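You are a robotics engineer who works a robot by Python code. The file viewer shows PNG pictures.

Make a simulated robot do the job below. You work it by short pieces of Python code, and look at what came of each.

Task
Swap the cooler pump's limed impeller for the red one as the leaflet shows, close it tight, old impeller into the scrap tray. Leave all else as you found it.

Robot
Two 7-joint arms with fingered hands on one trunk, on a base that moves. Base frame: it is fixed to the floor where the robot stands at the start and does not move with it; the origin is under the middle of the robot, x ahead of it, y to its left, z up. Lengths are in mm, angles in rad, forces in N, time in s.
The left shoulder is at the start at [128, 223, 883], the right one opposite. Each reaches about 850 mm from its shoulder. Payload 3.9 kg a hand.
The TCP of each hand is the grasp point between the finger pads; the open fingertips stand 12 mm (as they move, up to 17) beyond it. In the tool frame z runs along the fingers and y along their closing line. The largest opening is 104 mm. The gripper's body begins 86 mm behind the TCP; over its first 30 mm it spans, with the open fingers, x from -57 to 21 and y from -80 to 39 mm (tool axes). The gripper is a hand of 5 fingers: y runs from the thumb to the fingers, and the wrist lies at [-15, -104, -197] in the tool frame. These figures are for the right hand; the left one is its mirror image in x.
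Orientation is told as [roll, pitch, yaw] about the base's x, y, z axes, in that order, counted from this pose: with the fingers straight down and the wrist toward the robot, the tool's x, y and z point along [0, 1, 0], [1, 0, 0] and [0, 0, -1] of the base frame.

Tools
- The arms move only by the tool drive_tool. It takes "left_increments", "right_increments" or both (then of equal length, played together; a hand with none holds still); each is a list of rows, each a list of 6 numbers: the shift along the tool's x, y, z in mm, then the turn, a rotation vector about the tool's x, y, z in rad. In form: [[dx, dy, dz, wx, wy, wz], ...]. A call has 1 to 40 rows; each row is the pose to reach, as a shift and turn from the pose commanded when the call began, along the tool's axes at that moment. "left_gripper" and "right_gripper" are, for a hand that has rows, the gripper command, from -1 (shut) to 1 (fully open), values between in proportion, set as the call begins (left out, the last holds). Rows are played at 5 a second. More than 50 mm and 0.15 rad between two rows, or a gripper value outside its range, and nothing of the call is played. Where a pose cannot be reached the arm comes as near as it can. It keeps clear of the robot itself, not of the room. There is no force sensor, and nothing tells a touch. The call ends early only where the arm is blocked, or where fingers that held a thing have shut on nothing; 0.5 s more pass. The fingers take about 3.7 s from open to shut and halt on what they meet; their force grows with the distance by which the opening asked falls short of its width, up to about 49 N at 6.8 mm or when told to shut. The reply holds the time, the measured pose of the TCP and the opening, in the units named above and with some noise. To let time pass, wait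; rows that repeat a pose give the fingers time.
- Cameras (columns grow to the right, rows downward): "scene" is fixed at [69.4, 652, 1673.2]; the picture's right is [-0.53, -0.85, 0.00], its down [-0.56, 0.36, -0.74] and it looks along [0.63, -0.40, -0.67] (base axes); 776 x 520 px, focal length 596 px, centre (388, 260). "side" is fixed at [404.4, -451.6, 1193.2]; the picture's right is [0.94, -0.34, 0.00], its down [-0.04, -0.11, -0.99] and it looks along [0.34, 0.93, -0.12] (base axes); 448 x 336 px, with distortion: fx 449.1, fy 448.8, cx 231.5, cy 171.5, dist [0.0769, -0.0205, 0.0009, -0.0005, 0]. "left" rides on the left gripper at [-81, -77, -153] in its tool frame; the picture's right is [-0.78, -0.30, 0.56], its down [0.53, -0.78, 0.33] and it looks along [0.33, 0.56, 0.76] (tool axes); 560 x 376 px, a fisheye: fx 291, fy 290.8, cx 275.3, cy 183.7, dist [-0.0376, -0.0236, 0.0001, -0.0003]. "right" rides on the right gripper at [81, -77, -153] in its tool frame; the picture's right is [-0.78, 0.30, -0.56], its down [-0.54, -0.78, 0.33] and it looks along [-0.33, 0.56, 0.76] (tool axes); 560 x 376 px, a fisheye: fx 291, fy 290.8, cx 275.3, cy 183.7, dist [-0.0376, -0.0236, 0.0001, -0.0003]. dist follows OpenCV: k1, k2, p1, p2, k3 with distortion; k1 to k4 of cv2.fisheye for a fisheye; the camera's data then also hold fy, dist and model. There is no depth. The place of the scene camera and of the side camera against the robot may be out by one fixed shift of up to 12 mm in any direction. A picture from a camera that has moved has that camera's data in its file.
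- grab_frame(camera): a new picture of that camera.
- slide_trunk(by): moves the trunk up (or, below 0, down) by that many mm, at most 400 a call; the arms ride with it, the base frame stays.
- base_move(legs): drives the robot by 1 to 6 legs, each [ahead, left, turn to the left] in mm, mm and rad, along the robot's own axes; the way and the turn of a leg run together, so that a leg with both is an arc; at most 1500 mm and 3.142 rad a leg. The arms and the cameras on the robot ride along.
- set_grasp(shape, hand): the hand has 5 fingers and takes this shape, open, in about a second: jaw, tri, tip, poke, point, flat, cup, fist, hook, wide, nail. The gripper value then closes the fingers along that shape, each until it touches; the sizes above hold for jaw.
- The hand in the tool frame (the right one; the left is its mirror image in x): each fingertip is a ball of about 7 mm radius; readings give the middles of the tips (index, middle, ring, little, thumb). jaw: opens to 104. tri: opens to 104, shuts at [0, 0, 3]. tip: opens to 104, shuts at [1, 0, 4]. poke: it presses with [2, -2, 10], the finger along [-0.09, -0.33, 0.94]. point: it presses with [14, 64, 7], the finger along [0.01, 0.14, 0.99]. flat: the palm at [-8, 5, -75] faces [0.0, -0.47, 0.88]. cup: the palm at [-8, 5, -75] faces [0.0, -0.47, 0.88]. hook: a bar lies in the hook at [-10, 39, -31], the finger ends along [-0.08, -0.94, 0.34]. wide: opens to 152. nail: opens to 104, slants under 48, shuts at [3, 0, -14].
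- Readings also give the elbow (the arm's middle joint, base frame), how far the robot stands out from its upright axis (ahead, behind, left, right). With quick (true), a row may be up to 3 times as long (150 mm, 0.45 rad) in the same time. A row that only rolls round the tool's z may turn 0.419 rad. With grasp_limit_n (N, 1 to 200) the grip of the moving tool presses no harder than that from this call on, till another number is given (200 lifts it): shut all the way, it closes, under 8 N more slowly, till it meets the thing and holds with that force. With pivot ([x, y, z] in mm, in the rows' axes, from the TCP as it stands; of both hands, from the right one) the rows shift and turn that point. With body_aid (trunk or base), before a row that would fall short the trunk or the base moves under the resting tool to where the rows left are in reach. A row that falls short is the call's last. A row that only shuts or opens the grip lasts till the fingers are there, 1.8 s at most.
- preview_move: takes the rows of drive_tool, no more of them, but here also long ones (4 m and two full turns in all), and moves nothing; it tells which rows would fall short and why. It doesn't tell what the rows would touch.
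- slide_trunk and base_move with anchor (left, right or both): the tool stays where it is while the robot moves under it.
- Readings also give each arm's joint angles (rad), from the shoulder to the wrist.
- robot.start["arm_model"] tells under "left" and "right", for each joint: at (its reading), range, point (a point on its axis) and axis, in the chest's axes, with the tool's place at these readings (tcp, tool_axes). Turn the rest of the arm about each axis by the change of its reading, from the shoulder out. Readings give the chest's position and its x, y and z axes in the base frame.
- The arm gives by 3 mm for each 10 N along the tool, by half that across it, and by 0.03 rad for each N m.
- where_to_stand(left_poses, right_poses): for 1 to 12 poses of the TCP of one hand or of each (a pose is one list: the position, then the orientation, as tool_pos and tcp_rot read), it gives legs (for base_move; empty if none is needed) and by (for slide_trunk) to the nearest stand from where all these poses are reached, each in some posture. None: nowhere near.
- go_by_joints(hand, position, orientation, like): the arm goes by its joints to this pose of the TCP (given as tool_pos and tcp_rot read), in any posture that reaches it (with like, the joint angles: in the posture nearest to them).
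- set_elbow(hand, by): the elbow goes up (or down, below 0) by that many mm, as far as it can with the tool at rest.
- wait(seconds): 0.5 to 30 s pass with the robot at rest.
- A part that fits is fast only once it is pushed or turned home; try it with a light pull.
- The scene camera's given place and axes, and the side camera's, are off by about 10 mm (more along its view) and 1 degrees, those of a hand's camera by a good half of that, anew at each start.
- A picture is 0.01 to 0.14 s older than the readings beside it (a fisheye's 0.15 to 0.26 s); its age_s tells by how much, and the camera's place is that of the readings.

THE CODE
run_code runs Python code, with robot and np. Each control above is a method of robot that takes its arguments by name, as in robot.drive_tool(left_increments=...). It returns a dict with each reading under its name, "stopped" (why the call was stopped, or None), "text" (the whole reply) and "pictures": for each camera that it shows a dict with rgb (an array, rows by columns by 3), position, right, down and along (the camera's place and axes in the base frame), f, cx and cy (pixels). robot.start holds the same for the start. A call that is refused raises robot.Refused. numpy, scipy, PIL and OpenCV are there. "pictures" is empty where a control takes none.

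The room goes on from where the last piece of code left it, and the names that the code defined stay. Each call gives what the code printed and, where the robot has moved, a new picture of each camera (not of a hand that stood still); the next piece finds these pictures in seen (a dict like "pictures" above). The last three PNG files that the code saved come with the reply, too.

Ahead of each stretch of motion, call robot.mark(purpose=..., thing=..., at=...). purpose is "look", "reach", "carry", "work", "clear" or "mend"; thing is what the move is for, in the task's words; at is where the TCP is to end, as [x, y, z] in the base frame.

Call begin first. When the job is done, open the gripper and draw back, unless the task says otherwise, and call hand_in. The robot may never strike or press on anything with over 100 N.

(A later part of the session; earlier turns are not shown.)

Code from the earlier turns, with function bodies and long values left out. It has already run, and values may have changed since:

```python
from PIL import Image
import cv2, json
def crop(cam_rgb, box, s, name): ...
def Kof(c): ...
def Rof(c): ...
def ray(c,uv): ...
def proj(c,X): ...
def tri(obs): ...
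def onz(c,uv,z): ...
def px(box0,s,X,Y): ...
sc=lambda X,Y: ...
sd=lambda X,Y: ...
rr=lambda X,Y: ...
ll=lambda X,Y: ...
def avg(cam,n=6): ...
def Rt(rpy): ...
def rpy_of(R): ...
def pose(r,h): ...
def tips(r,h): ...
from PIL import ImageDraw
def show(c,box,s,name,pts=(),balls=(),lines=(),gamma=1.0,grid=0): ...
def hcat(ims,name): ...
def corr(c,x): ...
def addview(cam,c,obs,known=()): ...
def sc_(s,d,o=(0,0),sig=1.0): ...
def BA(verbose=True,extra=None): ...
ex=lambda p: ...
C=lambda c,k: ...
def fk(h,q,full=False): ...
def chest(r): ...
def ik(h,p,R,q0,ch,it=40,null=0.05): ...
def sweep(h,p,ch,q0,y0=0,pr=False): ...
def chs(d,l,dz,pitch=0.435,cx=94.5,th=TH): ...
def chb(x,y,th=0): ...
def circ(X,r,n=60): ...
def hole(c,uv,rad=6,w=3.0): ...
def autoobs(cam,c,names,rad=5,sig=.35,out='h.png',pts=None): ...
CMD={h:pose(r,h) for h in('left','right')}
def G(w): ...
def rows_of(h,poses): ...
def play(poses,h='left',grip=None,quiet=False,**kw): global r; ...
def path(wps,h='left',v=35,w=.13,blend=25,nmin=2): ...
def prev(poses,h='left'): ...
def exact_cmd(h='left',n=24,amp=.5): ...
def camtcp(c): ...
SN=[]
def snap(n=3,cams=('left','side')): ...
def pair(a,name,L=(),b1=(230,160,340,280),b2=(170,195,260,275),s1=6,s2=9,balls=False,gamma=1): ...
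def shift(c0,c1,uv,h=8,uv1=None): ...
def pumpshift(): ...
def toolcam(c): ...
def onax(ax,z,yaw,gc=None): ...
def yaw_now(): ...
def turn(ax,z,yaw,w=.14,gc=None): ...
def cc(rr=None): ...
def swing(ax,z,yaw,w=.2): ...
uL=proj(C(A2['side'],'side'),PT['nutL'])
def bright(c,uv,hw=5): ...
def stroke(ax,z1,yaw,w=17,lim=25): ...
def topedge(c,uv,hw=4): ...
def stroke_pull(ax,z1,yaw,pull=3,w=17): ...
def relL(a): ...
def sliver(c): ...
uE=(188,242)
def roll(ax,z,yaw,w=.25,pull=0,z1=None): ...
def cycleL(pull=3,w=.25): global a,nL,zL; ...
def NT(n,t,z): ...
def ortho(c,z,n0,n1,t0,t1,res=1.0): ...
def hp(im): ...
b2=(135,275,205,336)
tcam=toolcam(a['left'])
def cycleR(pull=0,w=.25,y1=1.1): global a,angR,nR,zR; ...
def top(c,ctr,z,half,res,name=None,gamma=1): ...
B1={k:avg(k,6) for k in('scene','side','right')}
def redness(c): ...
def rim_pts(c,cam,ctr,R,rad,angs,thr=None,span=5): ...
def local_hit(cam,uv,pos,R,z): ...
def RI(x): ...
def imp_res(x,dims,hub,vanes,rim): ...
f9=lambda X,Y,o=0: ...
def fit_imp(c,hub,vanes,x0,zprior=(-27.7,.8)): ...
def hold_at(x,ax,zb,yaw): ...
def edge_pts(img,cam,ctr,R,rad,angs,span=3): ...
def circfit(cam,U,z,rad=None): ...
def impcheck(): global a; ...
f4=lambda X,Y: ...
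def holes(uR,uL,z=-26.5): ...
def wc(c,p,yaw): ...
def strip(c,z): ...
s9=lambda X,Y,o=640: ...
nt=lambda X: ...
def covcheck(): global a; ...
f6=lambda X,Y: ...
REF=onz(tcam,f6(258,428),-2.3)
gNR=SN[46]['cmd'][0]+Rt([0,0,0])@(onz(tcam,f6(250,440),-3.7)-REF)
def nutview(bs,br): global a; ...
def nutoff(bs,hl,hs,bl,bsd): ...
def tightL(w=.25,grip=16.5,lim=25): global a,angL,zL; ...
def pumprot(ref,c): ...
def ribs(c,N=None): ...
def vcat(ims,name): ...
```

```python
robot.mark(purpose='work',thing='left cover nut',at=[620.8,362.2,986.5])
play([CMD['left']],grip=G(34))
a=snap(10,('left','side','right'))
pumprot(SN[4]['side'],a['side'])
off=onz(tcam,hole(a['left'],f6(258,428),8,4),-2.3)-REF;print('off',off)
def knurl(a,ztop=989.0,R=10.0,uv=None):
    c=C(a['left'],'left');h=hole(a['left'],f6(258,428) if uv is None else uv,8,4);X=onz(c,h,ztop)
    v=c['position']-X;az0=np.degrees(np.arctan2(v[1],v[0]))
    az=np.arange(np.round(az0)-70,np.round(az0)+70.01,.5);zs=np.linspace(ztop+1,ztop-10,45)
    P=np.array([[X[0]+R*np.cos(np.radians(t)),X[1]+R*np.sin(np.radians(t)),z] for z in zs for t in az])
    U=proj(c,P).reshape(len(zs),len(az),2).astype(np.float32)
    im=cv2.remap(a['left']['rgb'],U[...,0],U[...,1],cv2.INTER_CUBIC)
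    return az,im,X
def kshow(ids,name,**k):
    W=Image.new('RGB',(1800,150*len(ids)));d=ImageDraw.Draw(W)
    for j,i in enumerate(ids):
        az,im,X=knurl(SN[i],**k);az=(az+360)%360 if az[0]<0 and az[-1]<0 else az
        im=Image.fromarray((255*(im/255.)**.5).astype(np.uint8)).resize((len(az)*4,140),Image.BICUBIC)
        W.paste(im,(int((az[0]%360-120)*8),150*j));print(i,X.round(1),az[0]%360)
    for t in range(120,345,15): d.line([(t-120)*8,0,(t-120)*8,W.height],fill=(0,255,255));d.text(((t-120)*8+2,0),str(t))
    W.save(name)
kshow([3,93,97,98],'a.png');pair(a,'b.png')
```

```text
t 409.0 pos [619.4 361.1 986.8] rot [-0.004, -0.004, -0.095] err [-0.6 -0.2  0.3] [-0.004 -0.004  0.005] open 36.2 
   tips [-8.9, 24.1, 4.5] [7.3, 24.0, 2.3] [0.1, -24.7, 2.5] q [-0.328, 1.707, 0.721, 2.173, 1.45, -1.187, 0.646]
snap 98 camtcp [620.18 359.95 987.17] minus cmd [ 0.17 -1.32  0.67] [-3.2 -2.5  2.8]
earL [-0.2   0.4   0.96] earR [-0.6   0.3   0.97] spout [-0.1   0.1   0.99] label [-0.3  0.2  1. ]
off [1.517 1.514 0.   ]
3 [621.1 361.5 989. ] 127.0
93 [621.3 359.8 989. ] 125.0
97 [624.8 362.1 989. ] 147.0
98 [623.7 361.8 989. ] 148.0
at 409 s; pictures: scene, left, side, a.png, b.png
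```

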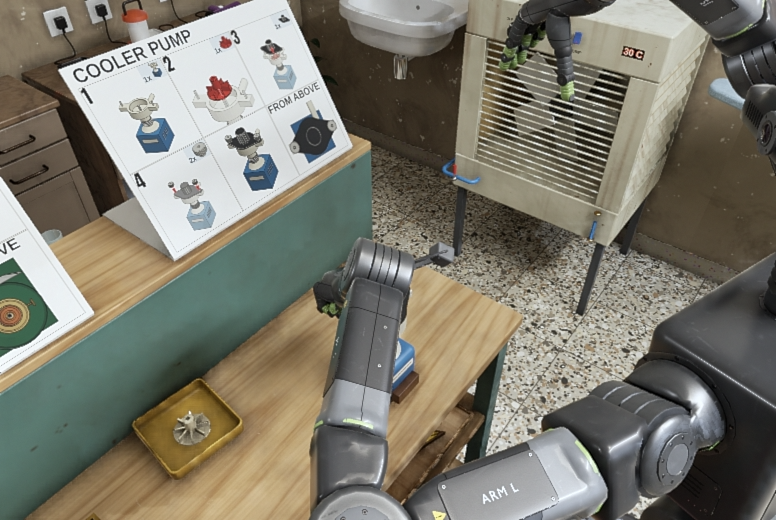

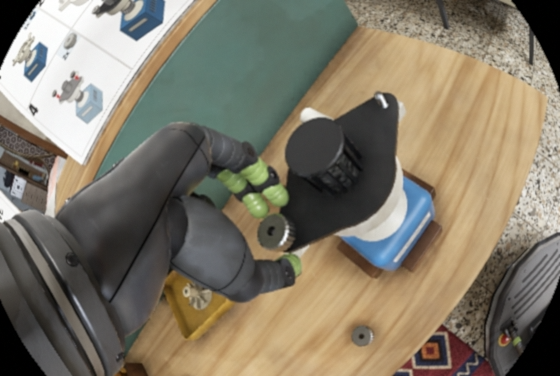

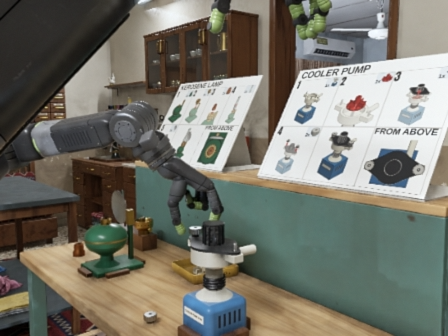

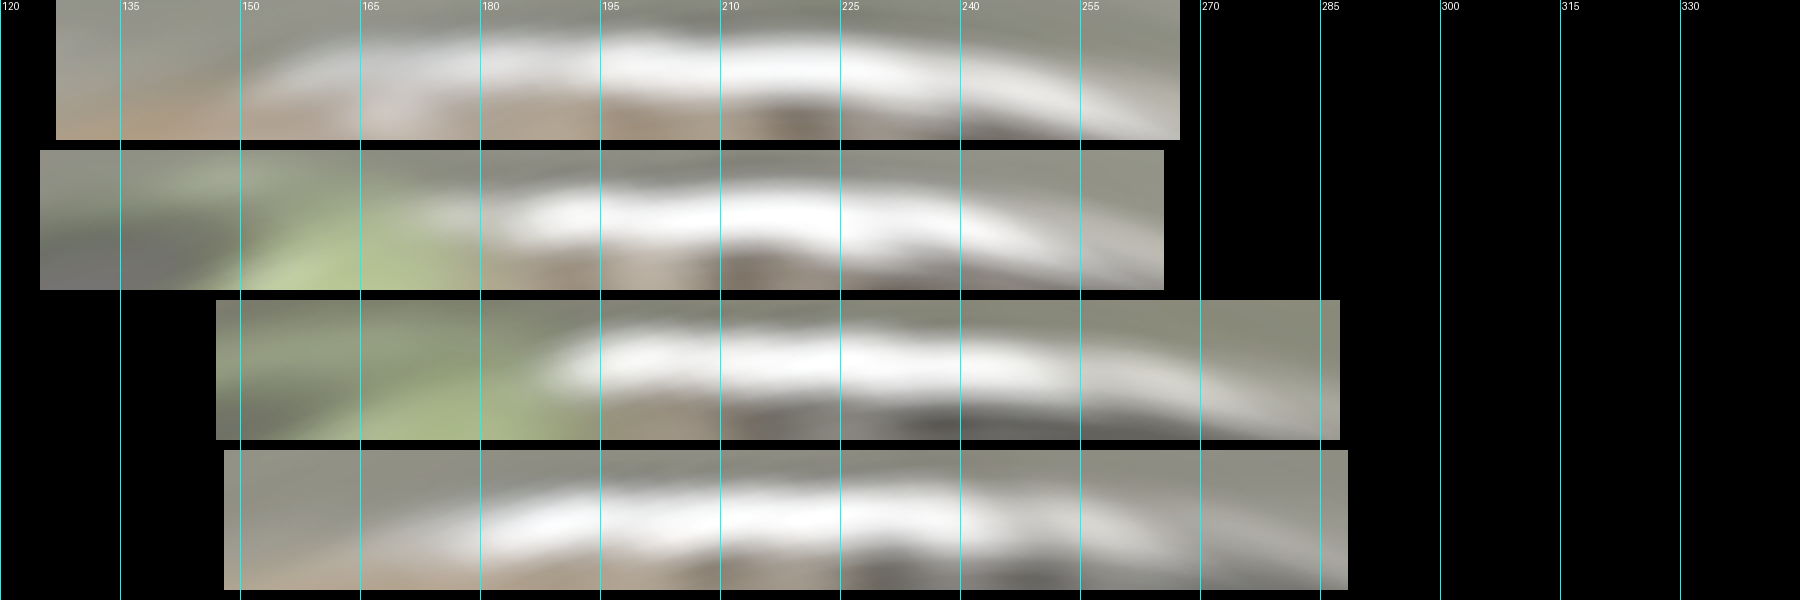

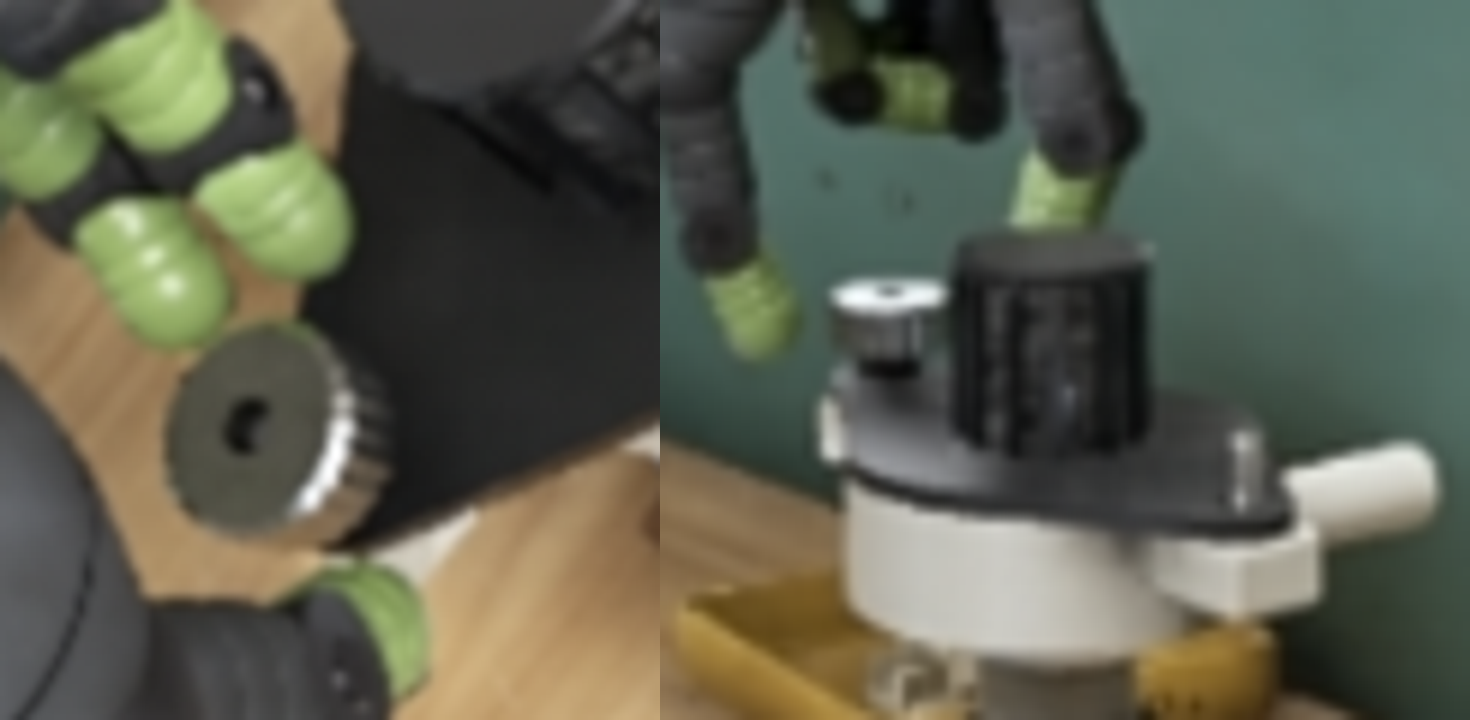

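```python
axL2=np.array([621.6,362.4])
robot.mark(purpose='work',thing='left cover nut',at=[621.6,362.4,986.5])
play([onax(axL2,986.5,-0.1)]*2+turn(axL2,986.5,-0.55),grip=G(14),grasp_limit_n=32);cc()
a=snap(10,('left','side','right'))
pumprot(SN[98]['side'],a['side'])
kshow([3,93,97,98,99],'a.png',R=12.3);pair(a,'b.png')
```

```text
t 411.7 pos [620.5 361.5 986.6] rot [0.002, -0.002, -0.55] err [ 0.  -0.4  0.1] [ 0.001 -0.003  0.   ] open 19.9 
   tips [-9.1, 13.3, 2.0] [9.7, 15.8, 1.6] [-4.8, -13.2, 1.5] q [-0.344, 1.686, 0.712, 2.028, 1.778, -1.098, -0.012]
   centre [2.  1.5] rho 16.2 az [ 133.   62. -115.]
snap 99 camtcp [620.1  360.77 984.74] minus cmd [-0.38 -1.14 -1.76] [-0.  -3.3 -0.3]
earL [ 0.4  -0.4   0.97] earR [-0.2   0.1   0.99] spout [0.3 0.2 1. ] label [-0.2  -0.3   0.99]
3 [621.1 361.5 989. ] 127.0
93 [621.3 359.8 989. ] 125.0
97 [624.8 362.1 989. ] 147.0
98 [623.7 361.8 989. ] 148.0
99 [622.6 361.5 989. ] 123.0
at 412 s; pictures: scene, left, side, a.png, b.png
```

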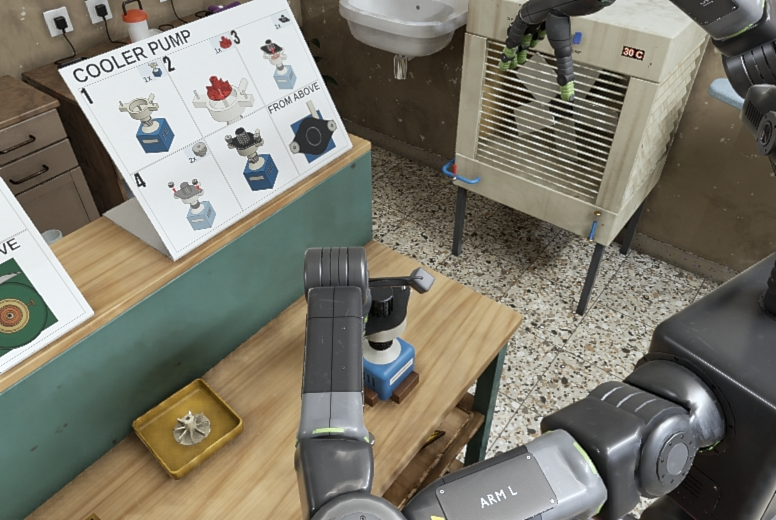

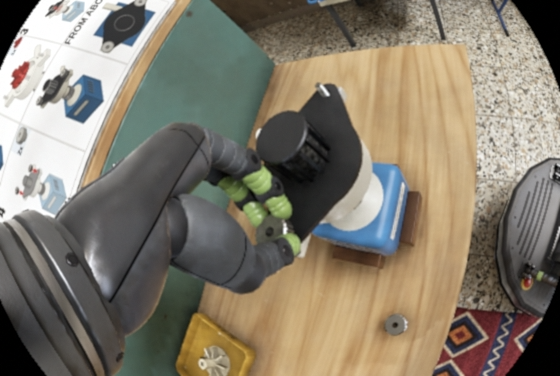

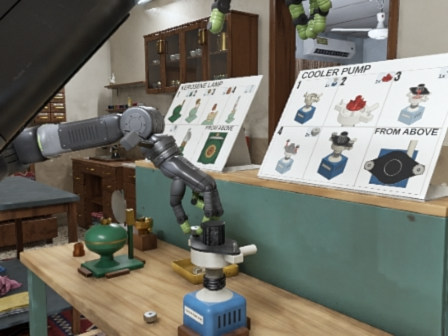

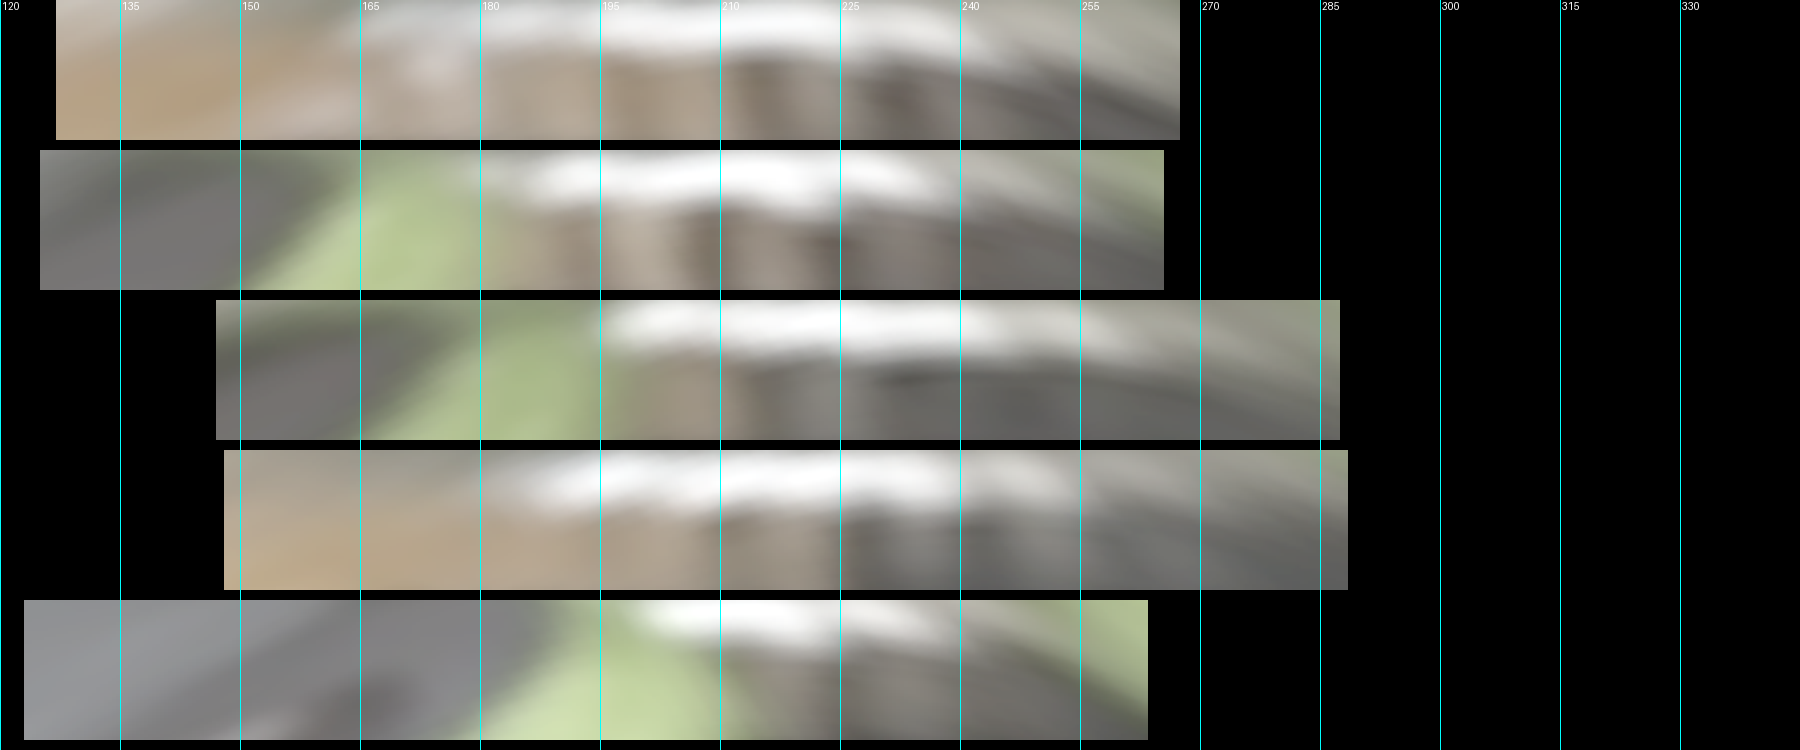

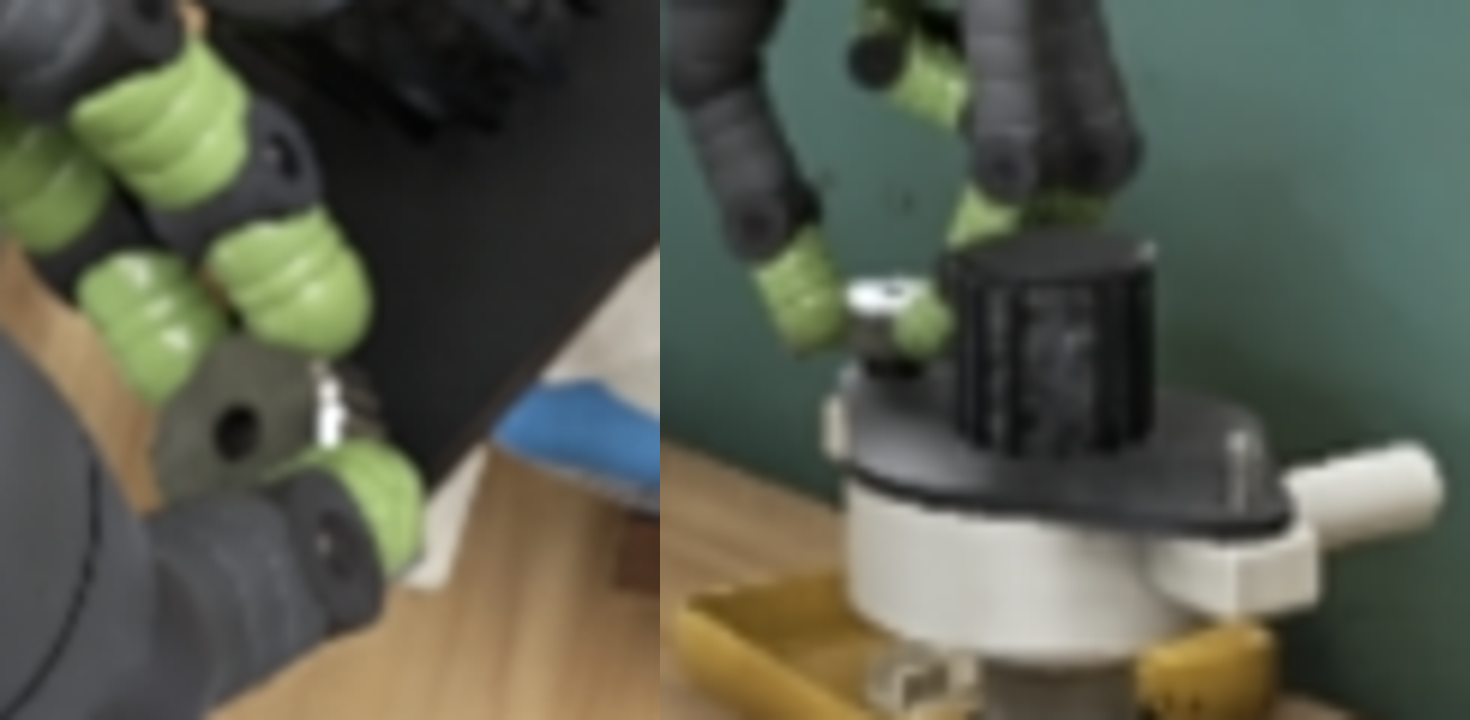

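```python
robot.mark(purpose='clear',thing='left cover nut',at=[620.5,361.9,1012])
play([CMD['left']],grip=G(36),grasp_limit_n=25)
a=snap(10,('left','side','right'))
pumprot(SN[4]['side'],a['side'])
kshow([3,93,98,99,100],'a.png',R=12.3)
hcat([show(SN[i]['side'],(180,215,220,250),12,None,gamma=.7) for i in (3,100)]+[show(SN[i]['left'],(248,208,304,260),8,None,gamma=.55) for i in (3,100)],'b.png')
print(shift(SN[3]['side'],a['side'],uL,4),shift(SN[3]['side'],a['side'],uE,4))
p0=CMD['left'][0]
P=path([(p0+[0,0,28],-0.5),(np.array([565,387,1010]),-0.25),(gNR+[0,0,120],0),(gNR+[0,0,22],0)],blend=22)
for p,R in P: print(p.round(0))
prev(P)
```

```text
t 413.5 pos [619.5 361.6 986.5] rot [0.002, -0.001, -0.55] err [-1.  -0.3  0. ] [ 0.001 -0.002  0.   ] open 35.1 
   tips [-9.3, 26.0, 5.0] [7.7, 25.3, 4.2] [-0.1, -26.4, 3.5] q [-0.344, 1.688, 0.714, 2.025, 1.784, -1.098, -0.017]
snap 100 camtcp [619.36 360.24 986.02] minus cmd [-1.12 -1.67 -0.48] [-0.6 -1.3 -3.5]
earL [ 0.3  -0.1   0.95] earR [-0.8   0.4   0.97] spout [0.2  0.3  0.99] label [-0.4   0.    0.99]
3 [621.1 361.5 989. ] 127.0
93 [621.3 359.8 989. ] 125.0
98 [623.7 361.8 989. ] 148.0
99 [622.6 361.5 989. ] 123.0
100 [615.1 356.4 989. ] 121.0
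[0.6  0.   0.99] [ 0.6  -0.2   0.95]
[620. 362. 998.]
[ 614.  365. 1011.]
[ 587.  377. 1012.]
[ 564.  387. 1001.]
[551. 392. 972.]
[541. 396. 940.]
[538. 397. 907.]
[538. 397. 873.]
[538. 397. 850.]
[538. 397. 838.]
every row is in reach
left fingertips at the last pose, as now bent (base frame): [[564.0, 387.0, 833.0], [563.0, 404.0, 834.0], [530.0, 421.0, 895.0], [530.0, 433.0, 900.0], [512.0, 397.0, 835.0]]
at 414 s; pictures: scene, left, side, a.png, b.png
```

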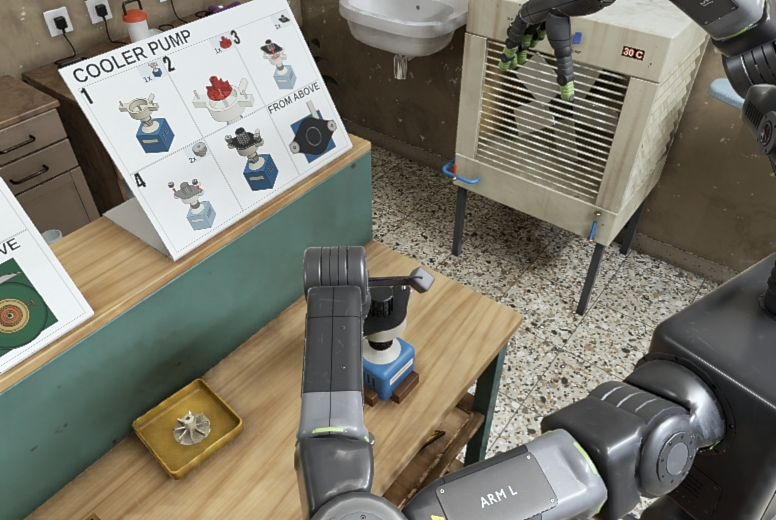

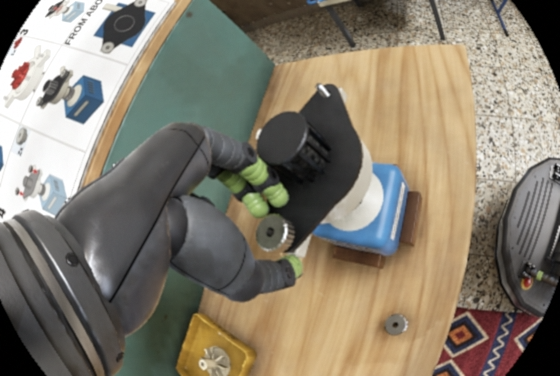

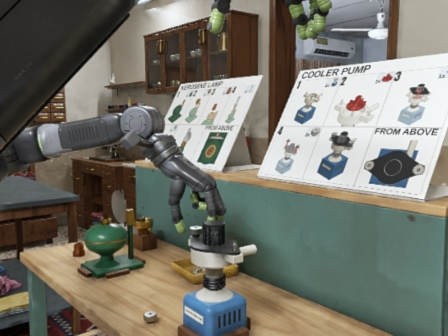

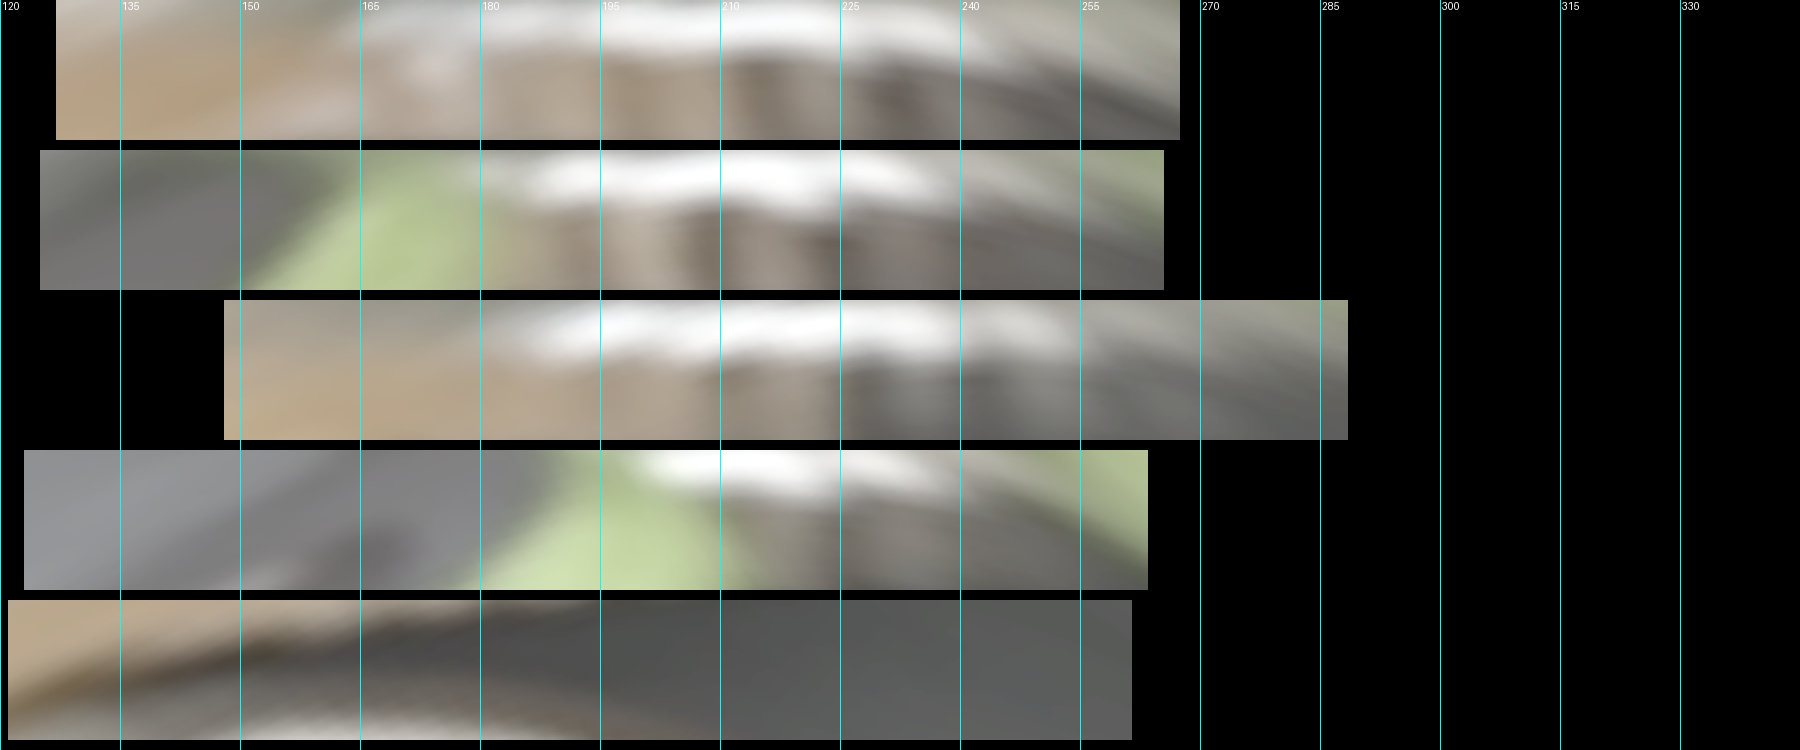

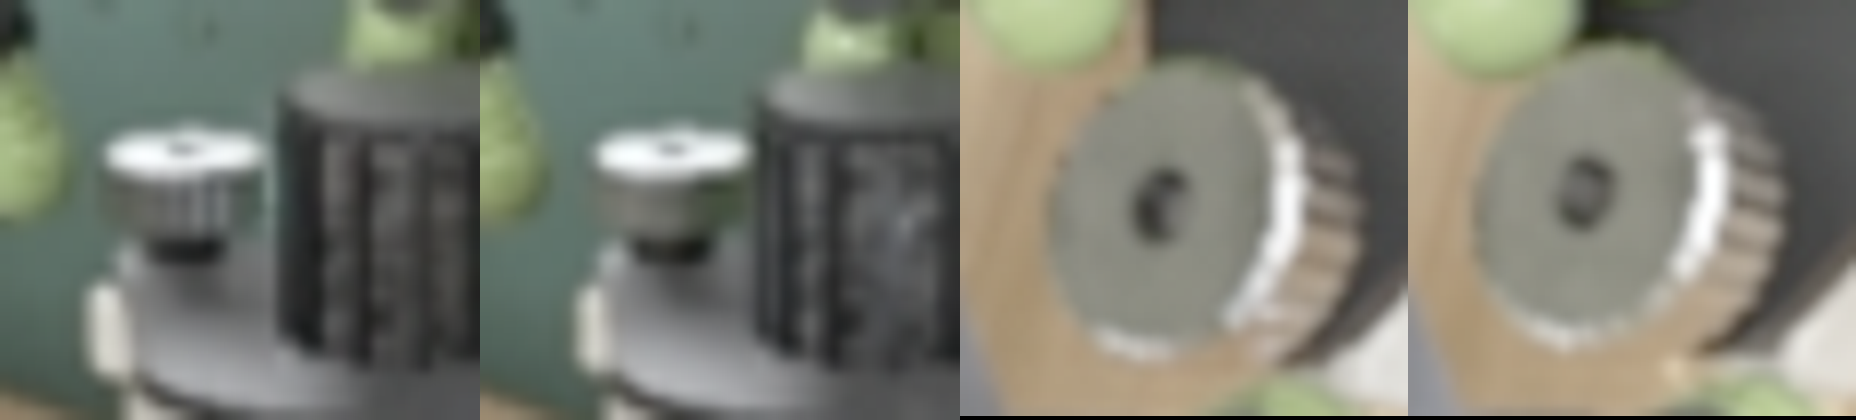

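```python
robot.mark(purpose='reach',thing='right cover nut',at=[float(v) for v in gNR])
P=path([(p0+[0,0,32],-0.5),(np.array([560,388,1014]),-0.25),(gNR+[-2,0,130],0),(gNR+[0,0,14],0)],blend=22)
P+=[(gNR+[0,0,5],Rt([0,0,0])),(gNR,Rt([0,0,0]))]
print([tuple(p.round(0)) for p,R in P])
play(P)
a=snap(4)
print(onz(tcam,hole(a['left'],f6(258,428),7,4),-2.3)-REF)
pair(a,'a.png',b2=b2)
kshow([3,93,98,99,100],'b.png',R=12.3,uv=(270,231)) if False else None
```

```text
[(np.float64(620.0), np.float64(362.0), np.float64(998.0)), (np.float64(616.0), np.float64(364.0), np.float64(1013.0)), (np.float64(591.0), np.float64(375.0), np.float64(1016.0)), (np.float64(565.0), np.float64(386.0), np.float64(1010.0)), (np.float64(551.0), np.float64(391.0), np.float64(987.0)), (np.float64(541.0), np.float64(395.0), np.float64(957.0)), (np.float64(537.0), np.float64(397.0), np.float64(926.0)), (np.float64(537.0), np.float64(397.0), np.float64(895.0)), (np.float64(538.0), np.float64(397.0), np.float64(863.0)), (np.float64(538.0), np.float64(397.0), np.float64(841.0)), (np.float64(538.0), np.float64(397.0), np.float64(830.0)), (np.float64(538.0), np.float64(397.0), np.float64(821.0)), (np.float64(538.0), np.float64(397.0), np.float64(816.0))]
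t 417.3 pos [538.2 397.8 816.4] rot [-0.002, -0.002, -0.004] err [-0.3  1.2  0.6] [-0.002 -0.002 -0.004] open 36.8 
   tips [-8.7, 25.1, 3.6] [7.7, 25.3, 4.2] [-0.1, -26.4, 3.5] q [-0.471, 1.028, 0.56, 2.377, 0.901, -1.234, 0.466]
snap 101 camtcp [538.67 395.63 815.74] minus cmd [ 0.2  -1.   -0.06] [-0.4 -2.4 -3.9]
[ 0.821 -0.685  0.   ]
at 417 s; pictures: scene, left, side, a.png
```

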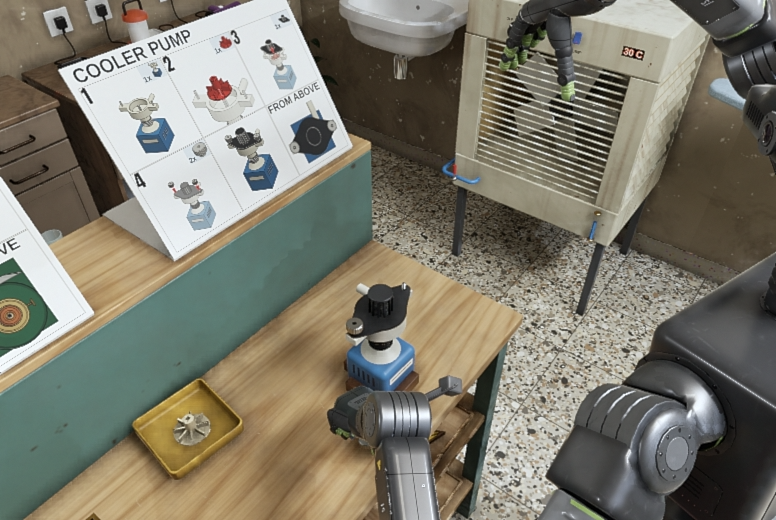

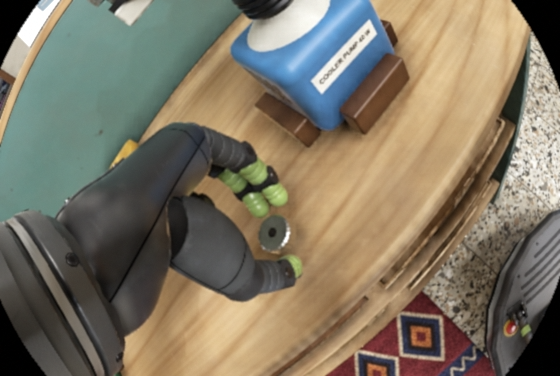

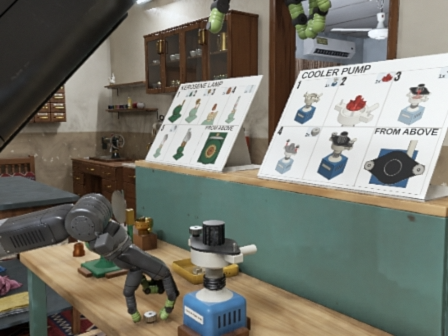

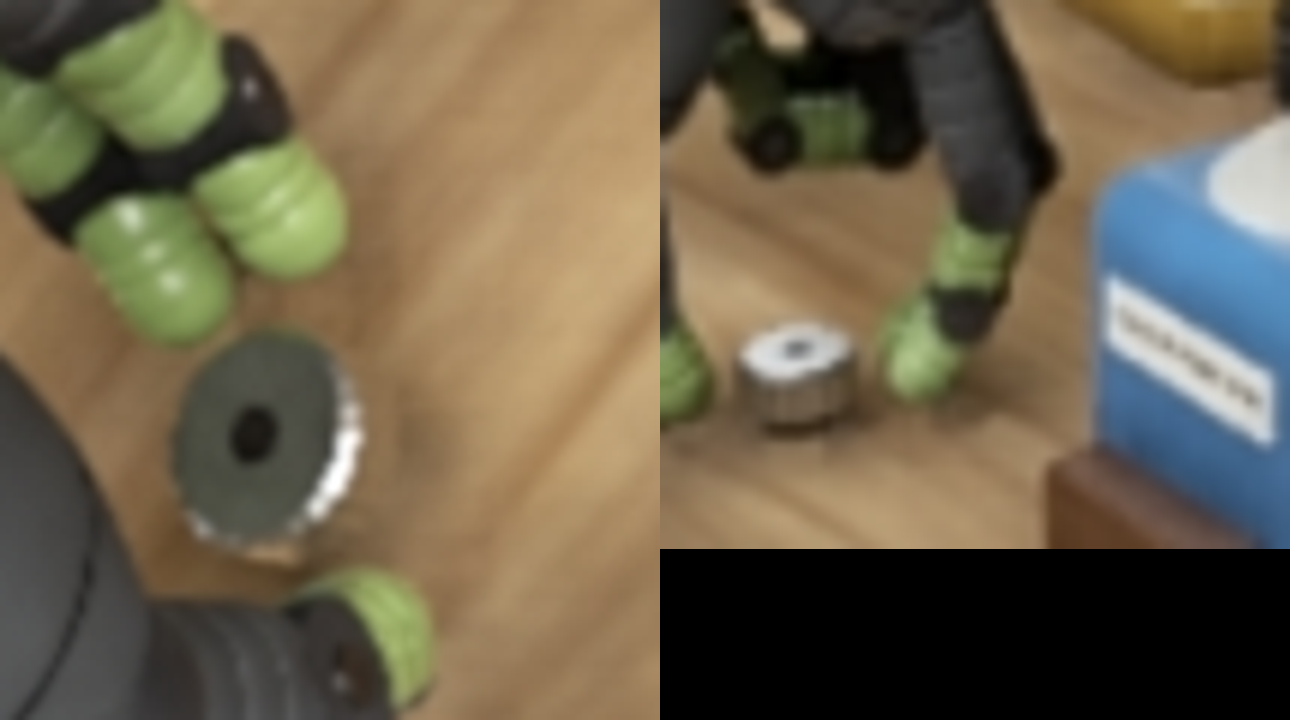

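```python
play([CMD['left']],grip=G(16.5),grasp_limit_n=20);cc()
a=snap(6,('left','side','right','scene'))
print(onz(tcam,hole(a['left'],f6(258,428),7,4),-2.3)-REF, 'REF',REF)
pair(a,'a.png',b2=b2)
B2=a
X=[np.array([660.5,248.5,984.5]),np.array([660.5,248.5,971])]
ims=[]
for cam in ('side','right','scene'):
    c=C(a[cam],cam);u=proj(c,X[0]).round().astype(int);box=(u[0]-16,u[1]-12,u[0]+16,u[1]+24)
    ims.append(show(c,box,16,None,pts=X,gamma=.8));print(cam,box,shift(B1[cam],a[cam],proj(c,(X[0]+X[1])/2),5) if cam in B1 else None)
hcat(ims,'b.png')
# left nut placement history
for i in range(len(SN)):
    s=SN[i];p,R=s['cmd']
    if i>66: print(i,s['r']['t'],p.round(1),round(s['r']['left_tcp_rot'][2],2),(onz(tcam,hole(s['left'],f6(258,428),7,4),-2.3)-REF)[:2].round(1))
```

```text
t 418.9 pos [538.1 397.7 816.2] rot [-0.002, -0.002, -0.004] err [-0.4  1.1  0.4] [-0.002 -0.002 -0.004] open 17.8 
   tips [-7.3, 13.4, 3.4] [8.9, 15.8, 3.7] [-1.3, -15.7, 2.4] q [-0.471, 1.028, 0.56, 2.377, 0.901, -1.234, 0.466]
   centre [2.9 0.3] rho 16.6 az [ 128.   69. -105.]
snap 102 camtcp [538.55 395.49 815.6 ] minus cmd [ 0.08 -1.15 -0.2 ] [-0.9 -2.3 -3.8]
[0.946 0.147 0.   ] REF [ 0.384  1.503 -2.3  ]
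side (np.int64(219), np.int64(230), np.int64(251), np.int64(266)) [ 2.7  -0.6   0.33]
right (np.int64(68), np.int64(186), np.int64(100), np.int64(222)) [-4.    0.7   0.32]
scene (np.int64(387), np.int64(270), np.int64(419), np.int64(306)) [ 0.5  -6.    0.42]
67 286.1 [504.4 545.7 830.3] -0.62 [-4.6 -3.1]
68 288.3 [504.4 545.7 830.3] -0.62 [-4.6 -3.1]
69 292.0 [ 637.3  304.2 1020.5] -0.62 [-4.2 -3.8]
70 294.0 [ 639.2  304.8 1015. ] -0.61 [-4.3 -3.6]
71 295.3 [ 640.4  305.3 1009. ] -0.61 [-4.3 -3.6]
72 296.7 [639.8 305.  994.5] -0.61 [-4.3 -3.6]
73 298.7 [ 639.8  305.  1028. ] -0.61 [-2.1  4.2]
74 301.8 [586.3 438.  815.8] -0.0 [0.4 0.3]
75 303.3 [586.3 438.  815.8] -0.0 [0.3 2.7]
76 306.1 [ 617.4  360.  1004. ] 0.3 [1.1 0.9]
77 306.7 [ 620.9  358.6 1002. ] 0.29 [1.  1.2]
78 308.0 [620.9 357.8 995. ] 0.29 [1.1 1.2]
79 310.5 [619.3 359.9 988.2] -0.52 [0.3 1.4]
80 317.6 [619.3 359.9 989.5] -0.52 [1.5 0.8]
81 324.2 [619.3 359.9 989.2] -0.52 [0.2 2.2]
82 330.5 [619.3 359.9 988.9] -0.52 [2.2 3.2]
83 337.2 [619.7 361.7 988.6] -0.52 [-0.8  1.5]
84 343.9 [619.7 361.7 988.3] -0.52 [0.9 0.5]
85 350.4 [619.7 361.7 988. ] -0.52 [-0.1  0.5]
86 357.3 [619.7 361.7 987.7] -0.52 [1.3 0.3]
87 363.9 [619.7 361.7 987.4] -0.52 [0.6 2.1]
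88 370.6 [619.7 361.7 987.1] -0.52 [ 2.  -1.1]
89 377.2 [619.7 361.7 986.8] -0.52 [ 1.8 -0.6]
90 383.8 [619.7 361.7 986.5] -0.52 [0.9 2. ]
91 390.4 [619.7 361.7 986.2] -0.52 [0.9 1.3]
92 397.4 [620.3 361.1 986.5] 0.14 [-1.1  0.9]
93 399.1 [619.7 361.7 986.5] -0.5 [0.1 0.8]
94 405.4 [620.5 361.  986.5] 0.4 [-1.1  2.1]
95 405.4 [620.5 361.  986.5] 0.4 [-1.1  2.1]
96 406.9 [620.  361.3 986.5] -0.09 [-1.4  1.4]
97 406.9 [620.  361.3 986.5] -0.09 [-1.4  2.2]
98 409.0 [620.  361.3 986.5] -0.1 [1.5 1.5]
99 411.7 [620.5 361.9 986.5] -0.55 [2.6 1.4]
100 413.5 [620.5 361.9 986.5] -0.55 [2.2 0.2]
101 417.3 [538.5 396.6 815.8] -0.0 [ 0.8 -0.7]
102 418.9 [538.5 396.6 815.8] -0.0 [0.9 0.1]
at 419 s; pictures: scene, left, side, a.png, b.png
```

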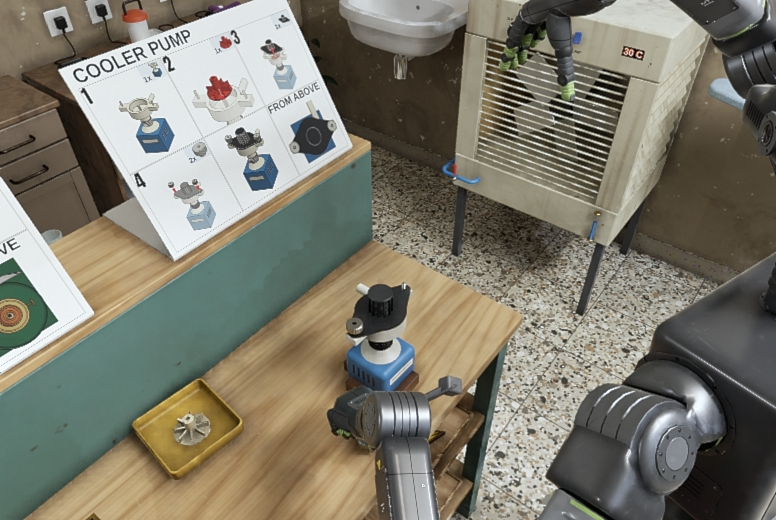

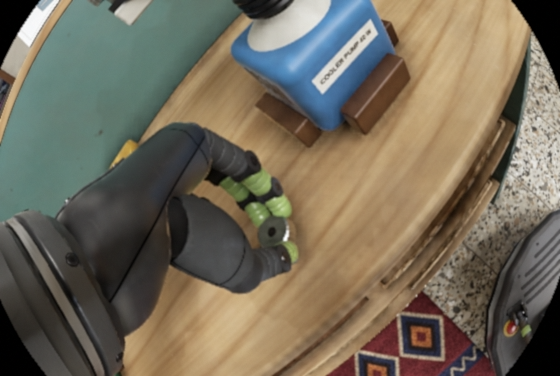

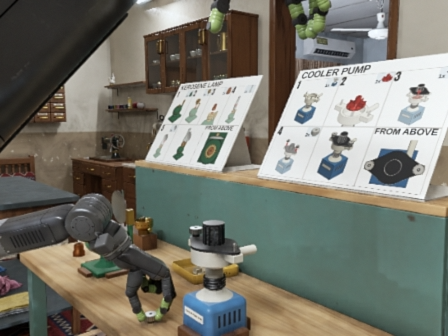

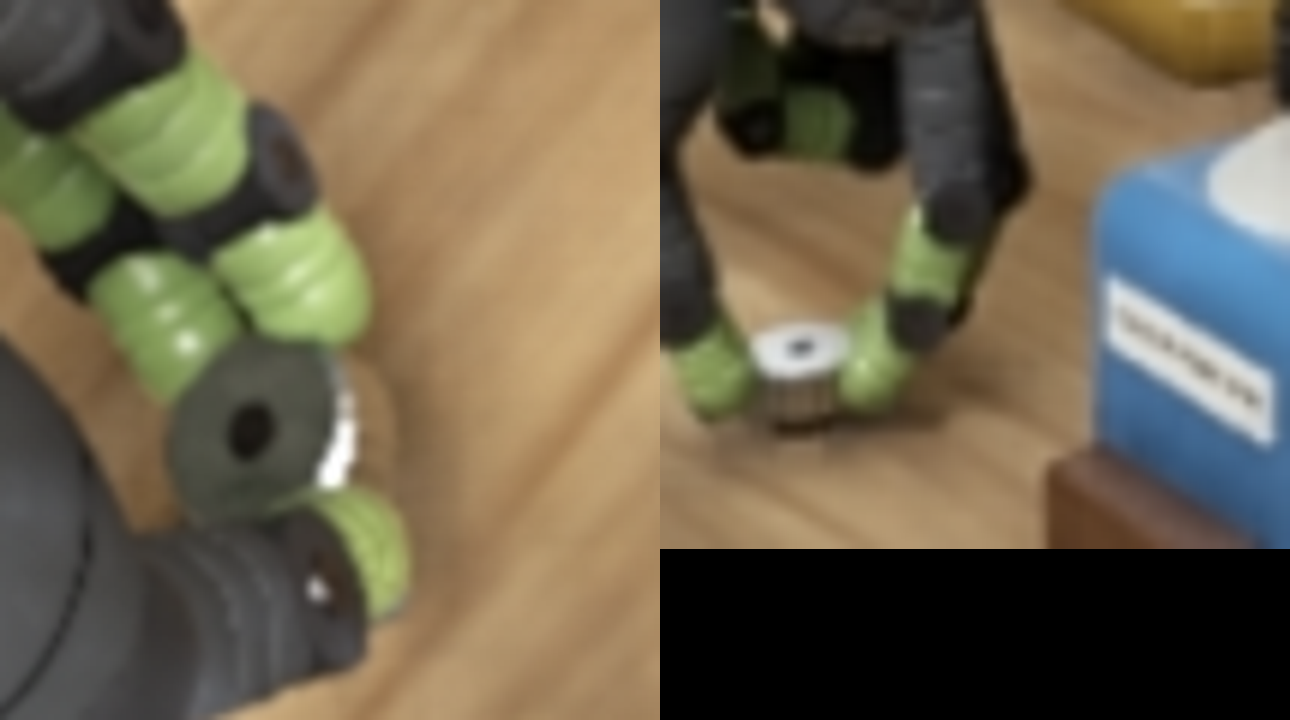

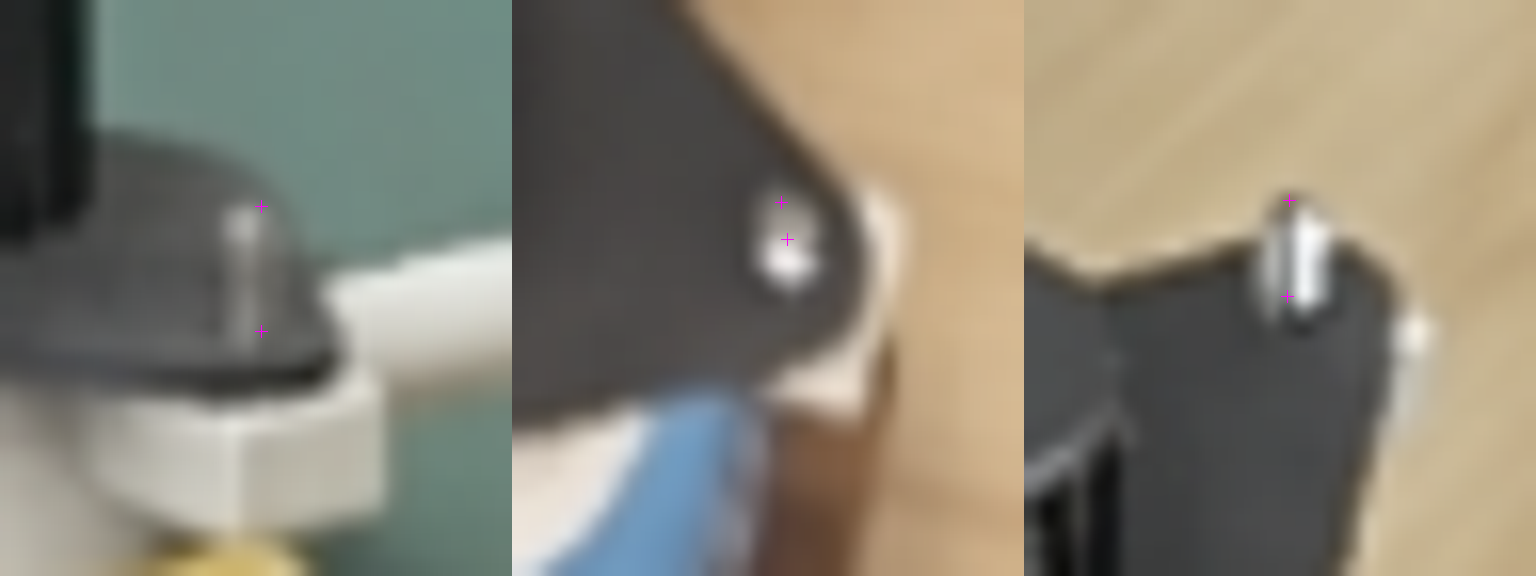

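```python
obs=[(C(B2['side'],'side'),px((219,230),16,245,212)),(C(B2['right'],'right'),px((68,186),16,273,212)),(C(B2['scene'],'scene'),px((387,270),16,268,208))]
XS,e=tri(obs);print(XS,e)
axR=np.array([659.3,249.0])
GCn=np.array([1.8,0.2,0])
ph,Rh=onax(axR,1002.5,0.2,GCn)
robot.mark(purpose='carry',thing='right cover nut',at=[float(ph[0]),float(ph[1]),989.0])
P=[(gNR+[0,0,5],Rt([0,0,0]))]
sv=CMD['left'];CMD['left']=P[0]
P+=path([(gNR+[-2,0,95],0),(np.array([542,345,1010]),.05),(np.array([612,247,1030]),.15),(ph+[0,0,20],.2),(ph,.2)],blend=30)
CMD['left']=sv
print([p.round(0).tolist() for p,R in P]);prev(P)
play(P);cc()
bsR=(215,215,255,257);brR=(62,178,102,218)
nutview(bsR,brR)
print(onz(tcam,hole(a['left'],f6(258,428),7,4),-2.3)-REF)
```

```text
[659.461 248.304 984.081] [0.831 0.797 0.441]
[[538.0, 397.0, 821.0], [538.0, 397.0, 832.0], [538.0, 397.0, 855.0], [537.0, 396.0, 887.0], [537.0, 391.0, 918.0], [539.0, 378.0, 947.0], [540.0, 363.0, 976.0], [544.0, 346.0, 1001.0], [557.0, 324.0, 1014.0], [576.0, 298.0, 1020.0], [594.0, 272.0, 1025.0], [617.0, 251.0, 1028.0], [648.0, 247.0, 1024.0], [659.0, 247.0, 1013.0], [659.0, 247.0, 1002.0]]
every row is in reach
left fingertips at the last pose, as now bent (base frame): [[674.0, 242.0, 1000.0], [673.0, 259.0, 999.0], [647.0, 270.0, 1064.0], [644.0, 280.0, 1069.0], [643.0, 243.0, 999.0]]
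t 423.2 pos [ 658.5  245.8 1001.9] rot [-0.003, 0.002, 0.197] err [-1.  -1.4 -0.6] [-0.003  0.001 -0.003] open 17.5 
   tips [-8.0, 14.0, 4.0] [8.9, 15.8, 3.7] [0.0, -17.6, 3.2] q [-0.527, 2.258, 0.859, 2.149, 1.415, -1.176, 1.407]
   centre [ 2.1 -0.3] rho 17.5 az [125.  67. -97.]
snap 103 camtcp [ 659.96  245.75 1003.06] minus cmd [ 0.5  -1.45  0.56] [-1.3  3.7 -5.7]
[ 1.02  -1.244  0.   ]
at 423 s; pictures: scene, left, side, a.png, b.png
```

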